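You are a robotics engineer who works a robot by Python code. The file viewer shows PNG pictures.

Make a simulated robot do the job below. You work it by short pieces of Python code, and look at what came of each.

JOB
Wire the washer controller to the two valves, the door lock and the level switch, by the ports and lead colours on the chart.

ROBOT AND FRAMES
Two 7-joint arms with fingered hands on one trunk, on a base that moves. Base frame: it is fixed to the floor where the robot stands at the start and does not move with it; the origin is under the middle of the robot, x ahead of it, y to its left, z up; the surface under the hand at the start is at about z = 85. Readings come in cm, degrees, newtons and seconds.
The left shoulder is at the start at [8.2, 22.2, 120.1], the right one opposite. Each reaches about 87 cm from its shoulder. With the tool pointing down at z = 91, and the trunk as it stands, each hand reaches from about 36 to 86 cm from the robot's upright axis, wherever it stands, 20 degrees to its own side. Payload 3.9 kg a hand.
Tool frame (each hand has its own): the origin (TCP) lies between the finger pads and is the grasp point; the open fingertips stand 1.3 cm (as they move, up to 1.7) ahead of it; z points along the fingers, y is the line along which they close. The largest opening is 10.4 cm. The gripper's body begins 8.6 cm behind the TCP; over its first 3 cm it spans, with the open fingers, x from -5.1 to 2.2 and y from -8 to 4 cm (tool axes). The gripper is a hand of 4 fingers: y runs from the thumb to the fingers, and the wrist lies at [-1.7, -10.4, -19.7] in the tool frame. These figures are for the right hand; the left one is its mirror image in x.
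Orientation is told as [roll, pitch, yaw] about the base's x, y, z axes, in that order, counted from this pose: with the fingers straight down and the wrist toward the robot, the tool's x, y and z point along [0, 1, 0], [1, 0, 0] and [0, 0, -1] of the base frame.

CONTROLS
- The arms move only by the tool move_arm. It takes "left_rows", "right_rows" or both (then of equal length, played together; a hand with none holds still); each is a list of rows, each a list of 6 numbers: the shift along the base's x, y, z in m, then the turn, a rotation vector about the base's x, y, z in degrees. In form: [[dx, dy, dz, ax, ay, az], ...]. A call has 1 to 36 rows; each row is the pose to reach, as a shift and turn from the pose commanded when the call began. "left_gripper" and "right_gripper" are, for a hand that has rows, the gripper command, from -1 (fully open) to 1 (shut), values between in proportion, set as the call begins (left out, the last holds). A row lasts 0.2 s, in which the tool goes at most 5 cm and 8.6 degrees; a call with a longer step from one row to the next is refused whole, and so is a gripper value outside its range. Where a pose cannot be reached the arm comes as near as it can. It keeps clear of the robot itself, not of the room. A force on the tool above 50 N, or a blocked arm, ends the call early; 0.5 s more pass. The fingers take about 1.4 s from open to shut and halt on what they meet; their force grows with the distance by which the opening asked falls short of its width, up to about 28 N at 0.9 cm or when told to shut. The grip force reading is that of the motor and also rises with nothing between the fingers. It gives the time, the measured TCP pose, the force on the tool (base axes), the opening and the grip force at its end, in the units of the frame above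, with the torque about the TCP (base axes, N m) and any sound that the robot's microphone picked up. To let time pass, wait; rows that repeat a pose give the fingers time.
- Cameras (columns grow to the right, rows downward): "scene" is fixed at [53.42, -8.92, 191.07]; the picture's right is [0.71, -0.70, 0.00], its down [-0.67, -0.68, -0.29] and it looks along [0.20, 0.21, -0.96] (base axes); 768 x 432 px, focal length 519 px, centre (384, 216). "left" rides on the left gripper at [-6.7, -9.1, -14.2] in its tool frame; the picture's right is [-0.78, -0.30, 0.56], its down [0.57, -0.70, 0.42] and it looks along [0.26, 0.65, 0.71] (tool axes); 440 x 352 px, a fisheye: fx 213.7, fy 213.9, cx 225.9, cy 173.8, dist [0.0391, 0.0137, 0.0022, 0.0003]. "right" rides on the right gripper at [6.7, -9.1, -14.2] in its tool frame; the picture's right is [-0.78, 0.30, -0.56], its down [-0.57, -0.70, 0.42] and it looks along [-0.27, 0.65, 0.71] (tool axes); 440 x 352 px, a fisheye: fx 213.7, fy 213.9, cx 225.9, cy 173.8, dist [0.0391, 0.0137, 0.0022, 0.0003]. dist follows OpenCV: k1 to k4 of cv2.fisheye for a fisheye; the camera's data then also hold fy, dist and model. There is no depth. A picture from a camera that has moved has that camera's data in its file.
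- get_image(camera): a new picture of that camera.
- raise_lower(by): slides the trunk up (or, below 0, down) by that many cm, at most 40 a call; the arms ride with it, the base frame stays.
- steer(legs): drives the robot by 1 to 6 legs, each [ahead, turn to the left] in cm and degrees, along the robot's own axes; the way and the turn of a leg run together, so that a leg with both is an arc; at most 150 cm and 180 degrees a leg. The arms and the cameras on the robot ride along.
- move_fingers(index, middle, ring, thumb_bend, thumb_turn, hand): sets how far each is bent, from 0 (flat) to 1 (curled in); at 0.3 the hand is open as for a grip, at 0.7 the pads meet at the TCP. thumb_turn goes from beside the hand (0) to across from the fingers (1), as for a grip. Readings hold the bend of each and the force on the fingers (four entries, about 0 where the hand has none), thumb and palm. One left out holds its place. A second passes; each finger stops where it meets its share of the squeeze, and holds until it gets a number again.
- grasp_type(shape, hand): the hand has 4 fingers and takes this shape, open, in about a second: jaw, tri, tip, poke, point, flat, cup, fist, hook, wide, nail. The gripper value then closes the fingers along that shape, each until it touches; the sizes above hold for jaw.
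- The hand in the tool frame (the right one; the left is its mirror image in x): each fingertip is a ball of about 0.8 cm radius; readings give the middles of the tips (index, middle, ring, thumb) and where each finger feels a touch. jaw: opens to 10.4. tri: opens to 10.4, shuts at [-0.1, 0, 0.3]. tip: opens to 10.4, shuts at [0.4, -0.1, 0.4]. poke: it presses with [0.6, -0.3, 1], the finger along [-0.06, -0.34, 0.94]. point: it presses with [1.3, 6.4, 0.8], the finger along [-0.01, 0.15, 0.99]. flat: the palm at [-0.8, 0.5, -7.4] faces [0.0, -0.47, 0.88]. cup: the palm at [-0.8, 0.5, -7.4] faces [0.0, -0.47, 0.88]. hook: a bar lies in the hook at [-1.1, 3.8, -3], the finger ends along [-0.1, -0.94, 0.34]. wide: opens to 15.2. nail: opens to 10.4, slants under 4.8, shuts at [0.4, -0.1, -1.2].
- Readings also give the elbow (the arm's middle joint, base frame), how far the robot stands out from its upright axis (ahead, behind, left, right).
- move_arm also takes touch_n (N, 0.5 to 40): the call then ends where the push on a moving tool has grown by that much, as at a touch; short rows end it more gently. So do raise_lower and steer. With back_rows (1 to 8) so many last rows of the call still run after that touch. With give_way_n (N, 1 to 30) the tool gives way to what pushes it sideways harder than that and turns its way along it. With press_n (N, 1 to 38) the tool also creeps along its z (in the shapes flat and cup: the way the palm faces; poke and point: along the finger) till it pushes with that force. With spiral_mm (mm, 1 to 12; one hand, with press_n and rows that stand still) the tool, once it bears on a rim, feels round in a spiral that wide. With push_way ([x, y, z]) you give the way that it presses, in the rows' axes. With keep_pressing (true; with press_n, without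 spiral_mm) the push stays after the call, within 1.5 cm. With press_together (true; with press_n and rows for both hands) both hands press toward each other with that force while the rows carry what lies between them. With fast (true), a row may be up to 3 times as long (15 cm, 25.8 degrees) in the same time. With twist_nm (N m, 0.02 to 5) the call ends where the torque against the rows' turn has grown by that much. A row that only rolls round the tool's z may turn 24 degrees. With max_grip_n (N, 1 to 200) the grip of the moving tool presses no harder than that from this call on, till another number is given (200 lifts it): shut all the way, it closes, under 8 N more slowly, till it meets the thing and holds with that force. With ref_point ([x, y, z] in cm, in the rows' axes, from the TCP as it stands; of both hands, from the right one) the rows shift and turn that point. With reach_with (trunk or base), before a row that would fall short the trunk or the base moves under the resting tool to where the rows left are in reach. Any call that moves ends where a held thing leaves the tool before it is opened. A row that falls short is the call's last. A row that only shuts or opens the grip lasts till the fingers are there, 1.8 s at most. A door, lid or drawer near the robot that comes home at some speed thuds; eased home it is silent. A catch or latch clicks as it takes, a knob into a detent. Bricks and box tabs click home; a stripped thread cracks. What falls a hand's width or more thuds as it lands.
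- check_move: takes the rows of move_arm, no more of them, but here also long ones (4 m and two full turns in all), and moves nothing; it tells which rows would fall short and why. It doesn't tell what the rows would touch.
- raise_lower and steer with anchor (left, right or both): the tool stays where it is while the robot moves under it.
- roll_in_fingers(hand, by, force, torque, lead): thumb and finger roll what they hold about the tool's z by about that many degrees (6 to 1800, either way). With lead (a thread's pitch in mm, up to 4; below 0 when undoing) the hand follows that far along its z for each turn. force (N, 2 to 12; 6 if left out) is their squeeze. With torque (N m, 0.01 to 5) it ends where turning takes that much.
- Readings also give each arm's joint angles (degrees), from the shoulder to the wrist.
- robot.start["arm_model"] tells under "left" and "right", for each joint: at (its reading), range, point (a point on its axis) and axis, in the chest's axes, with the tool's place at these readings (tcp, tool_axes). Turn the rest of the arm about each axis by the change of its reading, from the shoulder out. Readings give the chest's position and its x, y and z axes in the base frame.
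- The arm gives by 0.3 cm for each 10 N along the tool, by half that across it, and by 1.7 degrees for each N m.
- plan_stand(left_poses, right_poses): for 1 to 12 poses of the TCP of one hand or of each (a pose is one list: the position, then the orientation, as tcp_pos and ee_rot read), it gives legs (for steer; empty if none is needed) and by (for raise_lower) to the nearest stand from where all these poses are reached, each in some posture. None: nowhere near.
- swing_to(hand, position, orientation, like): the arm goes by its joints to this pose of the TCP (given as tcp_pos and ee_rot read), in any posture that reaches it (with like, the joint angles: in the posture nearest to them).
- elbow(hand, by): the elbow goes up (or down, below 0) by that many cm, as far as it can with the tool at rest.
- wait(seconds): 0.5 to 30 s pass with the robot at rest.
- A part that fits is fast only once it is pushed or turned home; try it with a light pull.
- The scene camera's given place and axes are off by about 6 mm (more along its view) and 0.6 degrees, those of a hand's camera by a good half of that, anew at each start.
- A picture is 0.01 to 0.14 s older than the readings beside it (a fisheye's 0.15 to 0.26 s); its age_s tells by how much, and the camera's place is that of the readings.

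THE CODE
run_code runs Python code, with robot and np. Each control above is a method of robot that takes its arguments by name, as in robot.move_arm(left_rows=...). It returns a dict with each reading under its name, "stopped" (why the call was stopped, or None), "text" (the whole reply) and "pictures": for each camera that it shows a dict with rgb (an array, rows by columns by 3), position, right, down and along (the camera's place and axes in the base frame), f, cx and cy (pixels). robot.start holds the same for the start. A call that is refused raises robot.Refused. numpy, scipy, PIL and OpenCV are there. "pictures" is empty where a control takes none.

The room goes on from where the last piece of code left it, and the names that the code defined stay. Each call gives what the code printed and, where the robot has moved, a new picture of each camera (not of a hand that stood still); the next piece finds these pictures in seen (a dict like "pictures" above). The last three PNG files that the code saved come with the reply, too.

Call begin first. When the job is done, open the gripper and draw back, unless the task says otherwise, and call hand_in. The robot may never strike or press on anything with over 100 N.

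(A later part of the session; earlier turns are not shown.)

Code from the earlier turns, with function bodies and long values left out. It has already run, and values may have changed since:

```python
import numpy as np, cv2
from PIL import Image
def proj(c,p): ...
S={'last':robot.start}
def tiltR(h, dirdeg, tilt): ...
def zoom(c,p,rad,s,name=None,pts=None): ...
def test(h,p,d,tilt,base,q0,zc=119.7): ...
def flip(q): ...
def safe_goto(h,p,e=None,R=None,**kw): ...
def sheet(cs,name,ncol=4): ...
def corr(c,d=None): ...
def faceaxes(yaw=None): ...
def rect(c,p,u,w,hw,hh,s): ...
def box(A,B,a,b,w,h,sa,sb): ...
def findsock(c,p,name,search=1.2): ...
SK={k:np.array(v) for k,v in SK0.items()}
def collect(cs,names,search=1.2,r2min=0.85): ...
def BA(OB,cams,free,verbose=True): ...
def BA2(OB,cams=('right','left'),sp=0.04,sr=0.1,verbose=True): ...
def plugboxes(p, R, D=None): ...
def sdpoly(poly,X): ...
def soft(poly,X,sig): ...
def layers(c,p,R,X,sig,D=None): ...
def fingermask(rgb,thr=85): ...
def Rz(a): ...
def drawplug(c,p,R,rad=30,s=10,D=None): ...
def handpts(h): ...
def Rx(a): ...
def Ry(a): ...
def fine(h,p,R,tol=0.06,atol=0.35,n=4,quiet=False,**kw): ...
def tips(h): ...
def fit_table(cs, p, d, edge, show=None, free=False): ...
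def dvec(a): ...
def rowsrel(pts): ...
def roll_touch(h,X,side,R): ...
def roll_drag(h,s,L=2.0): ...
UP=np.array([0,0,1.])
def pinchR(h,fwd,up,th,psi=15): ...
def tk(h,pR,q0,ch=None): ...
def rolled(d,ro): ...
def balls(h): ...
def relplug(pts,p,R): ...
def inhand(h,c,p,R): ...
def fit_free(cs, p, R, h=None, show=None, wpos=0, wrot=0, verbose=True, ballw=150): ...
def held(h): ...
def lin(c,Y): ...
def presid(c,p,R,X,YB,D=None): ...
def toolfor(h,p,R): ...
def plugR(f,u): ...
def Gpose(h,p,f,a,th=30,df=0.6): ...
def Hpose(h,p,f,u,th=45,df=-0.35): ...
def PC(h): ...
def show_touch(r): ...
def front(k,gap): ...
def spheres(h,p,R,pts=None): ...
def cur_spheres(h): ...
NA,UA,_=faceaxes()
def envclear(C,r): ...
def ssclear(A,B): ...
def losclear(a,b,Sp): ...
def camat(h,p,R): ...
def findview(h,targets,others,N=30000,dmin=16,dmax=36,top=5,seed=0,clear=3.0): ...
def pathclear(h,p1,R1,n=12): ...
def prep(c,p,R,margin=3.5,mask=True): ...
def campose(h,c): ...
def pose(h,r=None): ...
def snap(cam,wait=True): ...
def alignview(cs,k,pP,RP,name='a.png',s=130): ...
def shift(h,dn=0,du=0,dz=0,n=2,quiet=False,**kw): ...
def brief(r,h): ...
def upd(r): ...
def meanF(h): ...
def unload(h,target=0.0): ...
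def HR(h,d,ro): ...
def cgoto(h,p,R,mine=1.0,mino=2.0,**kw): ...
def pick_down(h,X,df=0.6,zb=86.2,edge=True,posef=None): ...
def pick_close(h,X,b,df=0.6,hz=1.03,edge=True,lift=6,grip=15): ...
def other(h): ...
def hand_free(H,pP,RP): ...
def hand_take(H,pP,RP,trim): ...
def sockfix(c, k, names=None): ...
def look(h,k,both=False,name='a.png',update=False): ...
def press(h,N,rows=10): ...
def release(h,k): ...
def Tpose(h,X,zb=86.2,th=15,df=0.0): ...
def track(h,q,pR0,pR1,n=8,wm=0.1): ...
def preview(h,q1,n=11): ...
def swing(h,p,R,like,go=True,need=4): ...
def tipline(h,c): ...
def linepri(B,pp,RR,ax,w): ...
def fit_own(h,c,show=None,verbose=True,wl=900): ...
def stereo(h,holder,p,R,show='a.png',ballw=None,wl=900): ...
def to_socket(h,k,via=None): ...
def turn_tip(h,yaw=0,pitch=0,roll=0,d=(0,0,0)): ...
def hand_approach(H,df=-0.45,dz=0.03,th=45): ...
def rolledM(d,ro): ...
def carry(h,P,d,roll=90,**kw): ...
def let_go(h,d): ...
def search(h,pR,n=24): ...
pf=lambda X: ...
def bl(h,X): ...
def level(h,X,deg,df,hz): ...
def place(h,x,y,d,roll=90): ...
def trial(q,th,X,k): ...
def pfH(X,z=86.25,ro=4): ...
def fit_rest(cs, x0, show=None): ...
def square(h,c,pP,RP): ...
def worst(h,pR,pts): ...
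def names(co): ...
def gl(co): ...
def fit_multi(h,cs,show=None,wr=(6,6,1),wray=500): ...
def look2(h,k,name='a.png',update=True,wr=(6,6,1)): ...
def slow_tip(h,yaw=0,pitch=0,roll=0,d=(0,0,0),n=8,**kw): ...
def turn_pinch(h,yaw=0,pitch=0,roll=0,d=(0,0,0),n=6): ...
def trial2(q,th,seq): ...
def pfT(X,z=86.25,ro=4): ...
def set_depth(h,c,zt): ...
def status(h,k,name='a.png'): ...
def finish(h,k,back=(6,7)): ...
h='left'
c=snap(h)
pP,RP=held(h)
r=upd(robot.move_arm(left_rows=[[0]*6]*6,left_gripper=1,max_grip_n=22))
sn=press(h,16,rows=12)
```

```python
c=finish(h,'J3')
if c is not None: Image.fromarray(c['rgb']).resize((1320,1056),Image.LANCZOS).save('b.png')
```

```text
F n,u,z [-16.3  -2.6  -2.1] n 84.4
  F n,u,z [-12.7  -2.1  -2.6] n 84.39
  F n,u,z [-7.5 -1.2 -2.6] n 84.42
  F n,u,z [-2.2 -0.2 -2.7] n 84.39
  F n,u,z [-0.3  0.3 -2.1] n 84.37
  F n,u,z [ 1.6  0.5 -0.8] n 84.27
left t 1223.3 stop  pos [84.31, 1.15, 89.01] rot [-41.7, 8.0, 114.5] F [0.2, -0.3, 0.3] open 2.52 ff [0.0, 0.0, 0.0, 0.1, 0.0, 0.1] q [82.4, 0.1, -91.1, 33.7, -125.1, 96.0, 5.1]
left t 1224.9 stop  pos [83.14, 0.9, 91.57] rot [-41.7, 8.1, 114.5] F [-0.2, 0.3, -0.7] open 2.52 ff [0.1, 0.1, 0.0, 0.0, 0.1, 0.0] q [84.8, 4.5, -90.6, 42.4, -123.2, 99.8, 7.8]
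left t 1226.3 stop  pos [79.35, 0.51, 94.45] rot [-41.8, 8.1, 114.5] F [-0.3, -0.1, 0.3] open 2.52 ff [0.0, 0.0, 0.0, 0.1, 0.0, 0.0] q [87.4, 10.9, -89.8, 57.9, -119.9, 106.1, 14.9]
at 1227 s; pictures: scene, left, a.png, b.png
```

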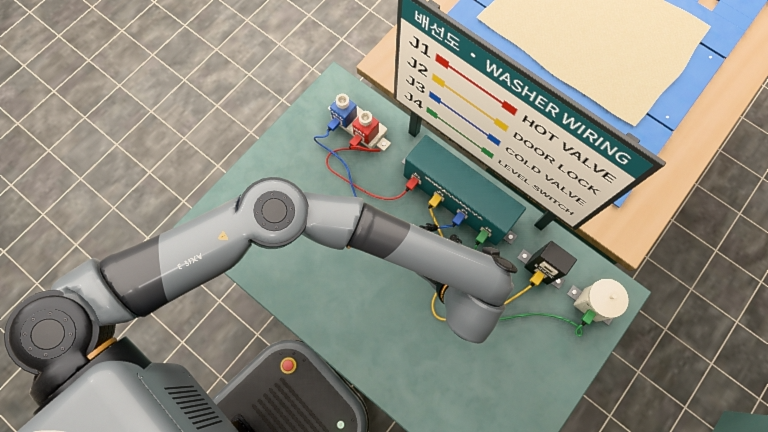

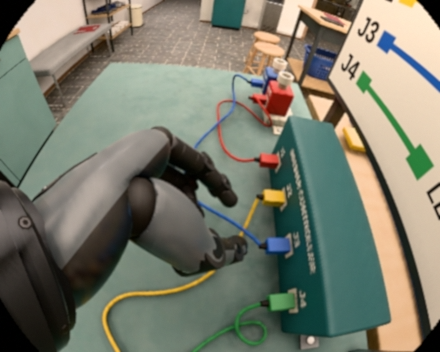

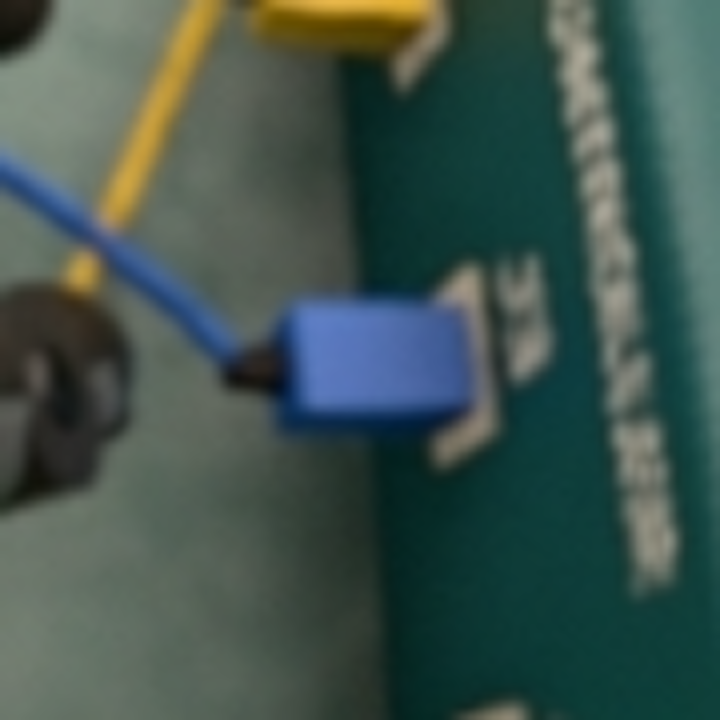

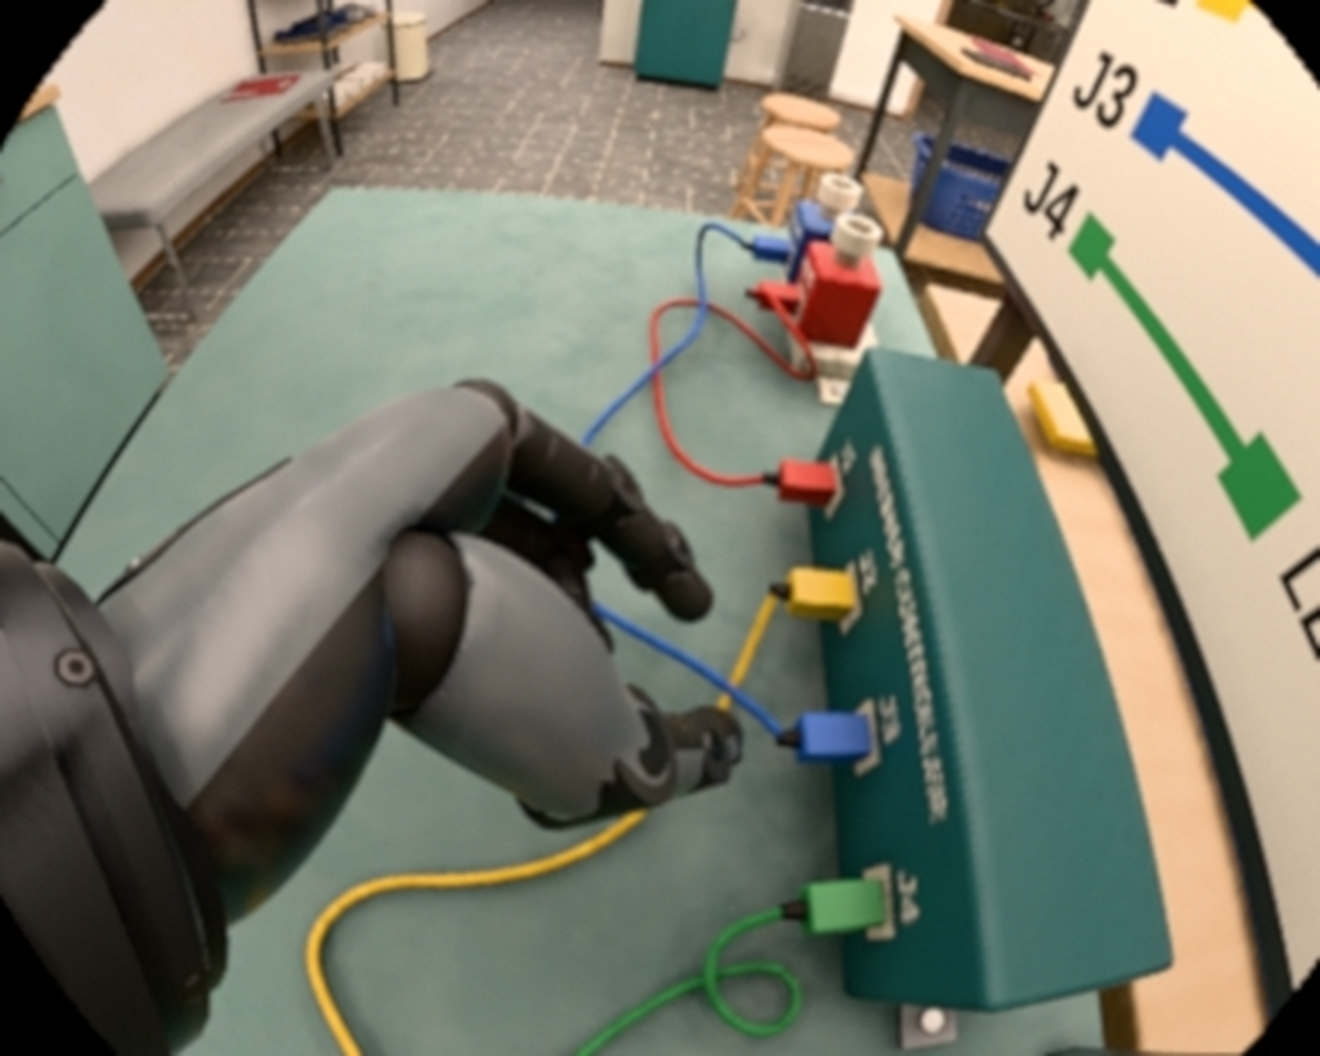

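```python
p0,Rc=pose('left'); cgoto('left',p0+[-4,4,7],Rz(-15)@Rc,step=1.5,astep=4,quiet=True)
pH,RH=Hpose('left',[66,28,106],dvec(305),UP,th=35,df=-0.45); cgoto('left',pH,RH,step=2,astep=5)
r=upd(robot.move_arm(left_rows=[[0]*6]*8,right_rows=[[0]*6]*8,left_gripper=-1,right_gripper=-1)); print(r['left_opening'],r['right_opening'],r['stopped'])
upd(robot.wait(seconds=3))
sc=snap('scene'); Image.fromarray(sc['rgb'][40:400,280:680]).resize((1400,1260),Image.LANCZOS).save('a.png')
rc=snap('right',False); lc=snap('left',False)
def tile(c,p,w=22,s=10):
    u_,v_=proj(corr(c),p); im=Image.fromarray(c['rgb']).crop((int(u_-w),int(v_-w),int(u_+w),int(v_+w))).resize((2*w*s,2*w*s),Image.LANCZOS); return np.array(im)
Image.fromarray(np.hstack([tile(rc,SK[k]-NA*1.2) for k in ('lock','level')])).save('b.png')
Image.fromarray(lc['rgb']).resize((1320,1056),Image.LANCZOS).save('c.png')
print(envclear(*cur_spheres('left')),envclear(*cur_spheres('right')))
```

```text
path clear: room 6.6 other arm 16.8 q [  93.   32.  -89.   93. -119.  106.   14.] m 9 e 0.0
path clear: room 12.8 other arm 21.8 q [ 109.  125. -115.  137. -115.   50.  -73.] m 7 e 0.0
left t 1231.8 stop  pos [65.56, 28.67, 105.92] rot [-33.6, 9.8, 49.4] F [0.4, 0.2, -0.6] open 2.52 ff [0.0, 0.0, 0.0, 0.0, 0.0, 0.0] q [108.6, 123.6, -115.0, 137.0, -115.1, 49.9, -72.0]
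9.14 9.8 None
18.12330357659201 18.54619884278835
at 1245 s; pictures: scene, right, left, a.png, b.png, c.png
```

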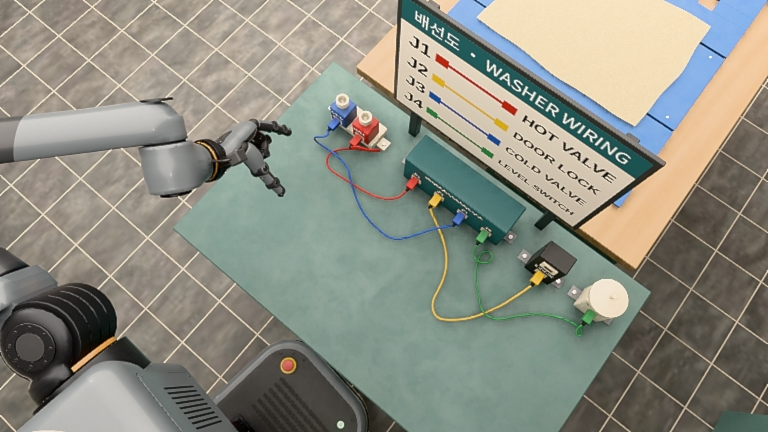

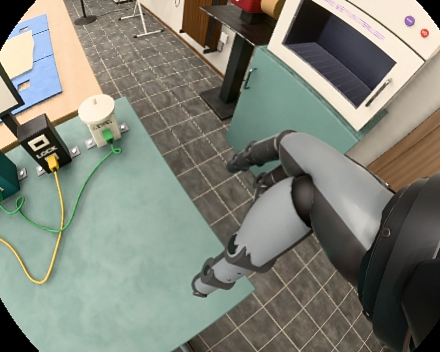

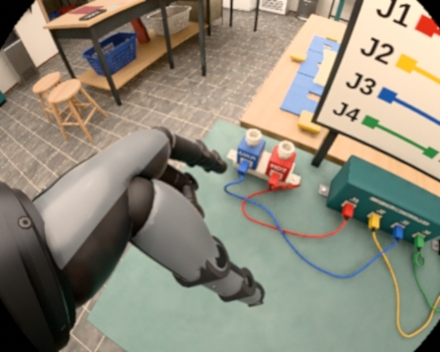

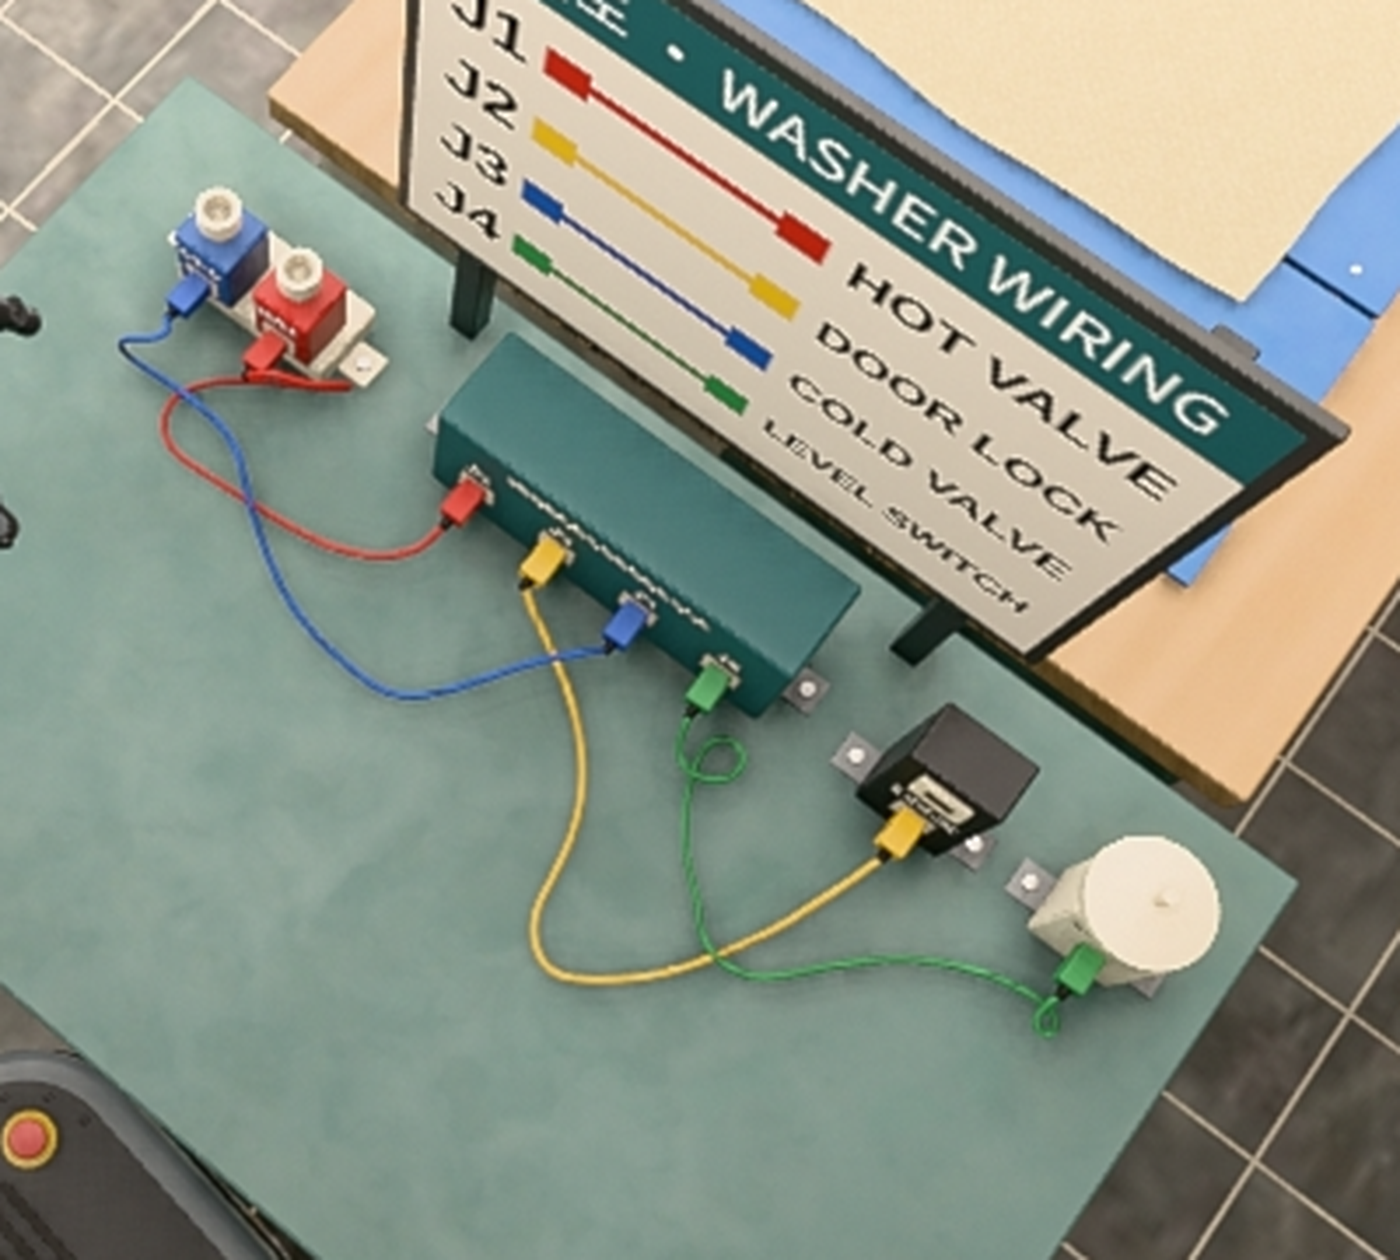

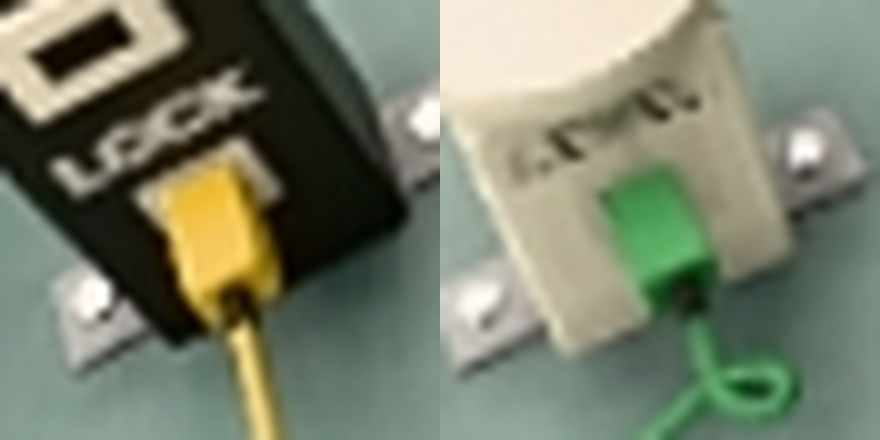

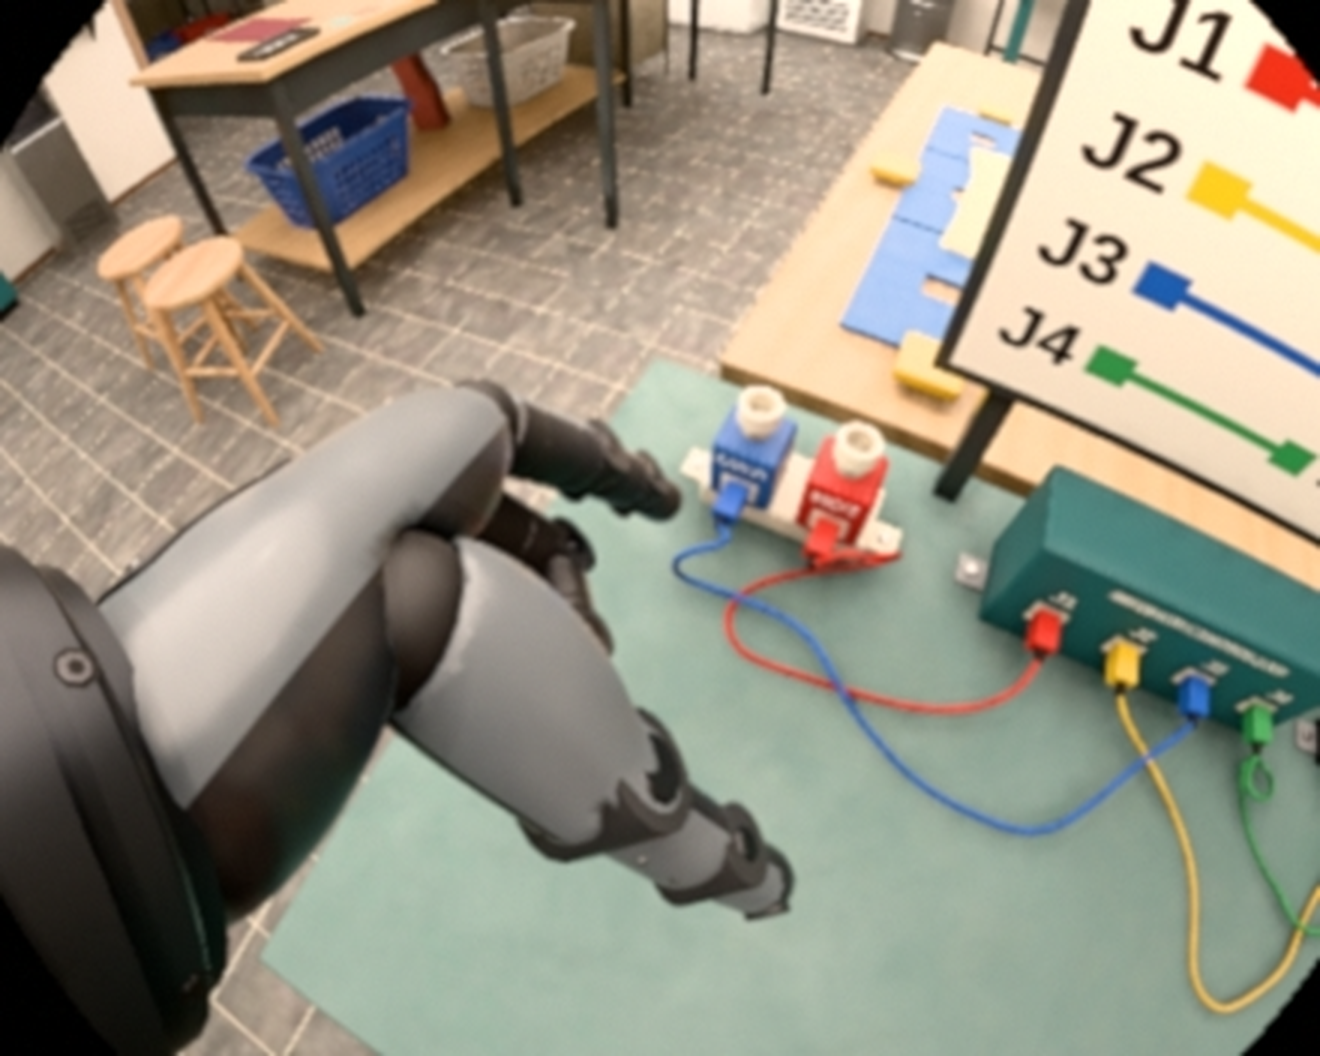

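Request:
hand_in()

```text
Handed in.
```

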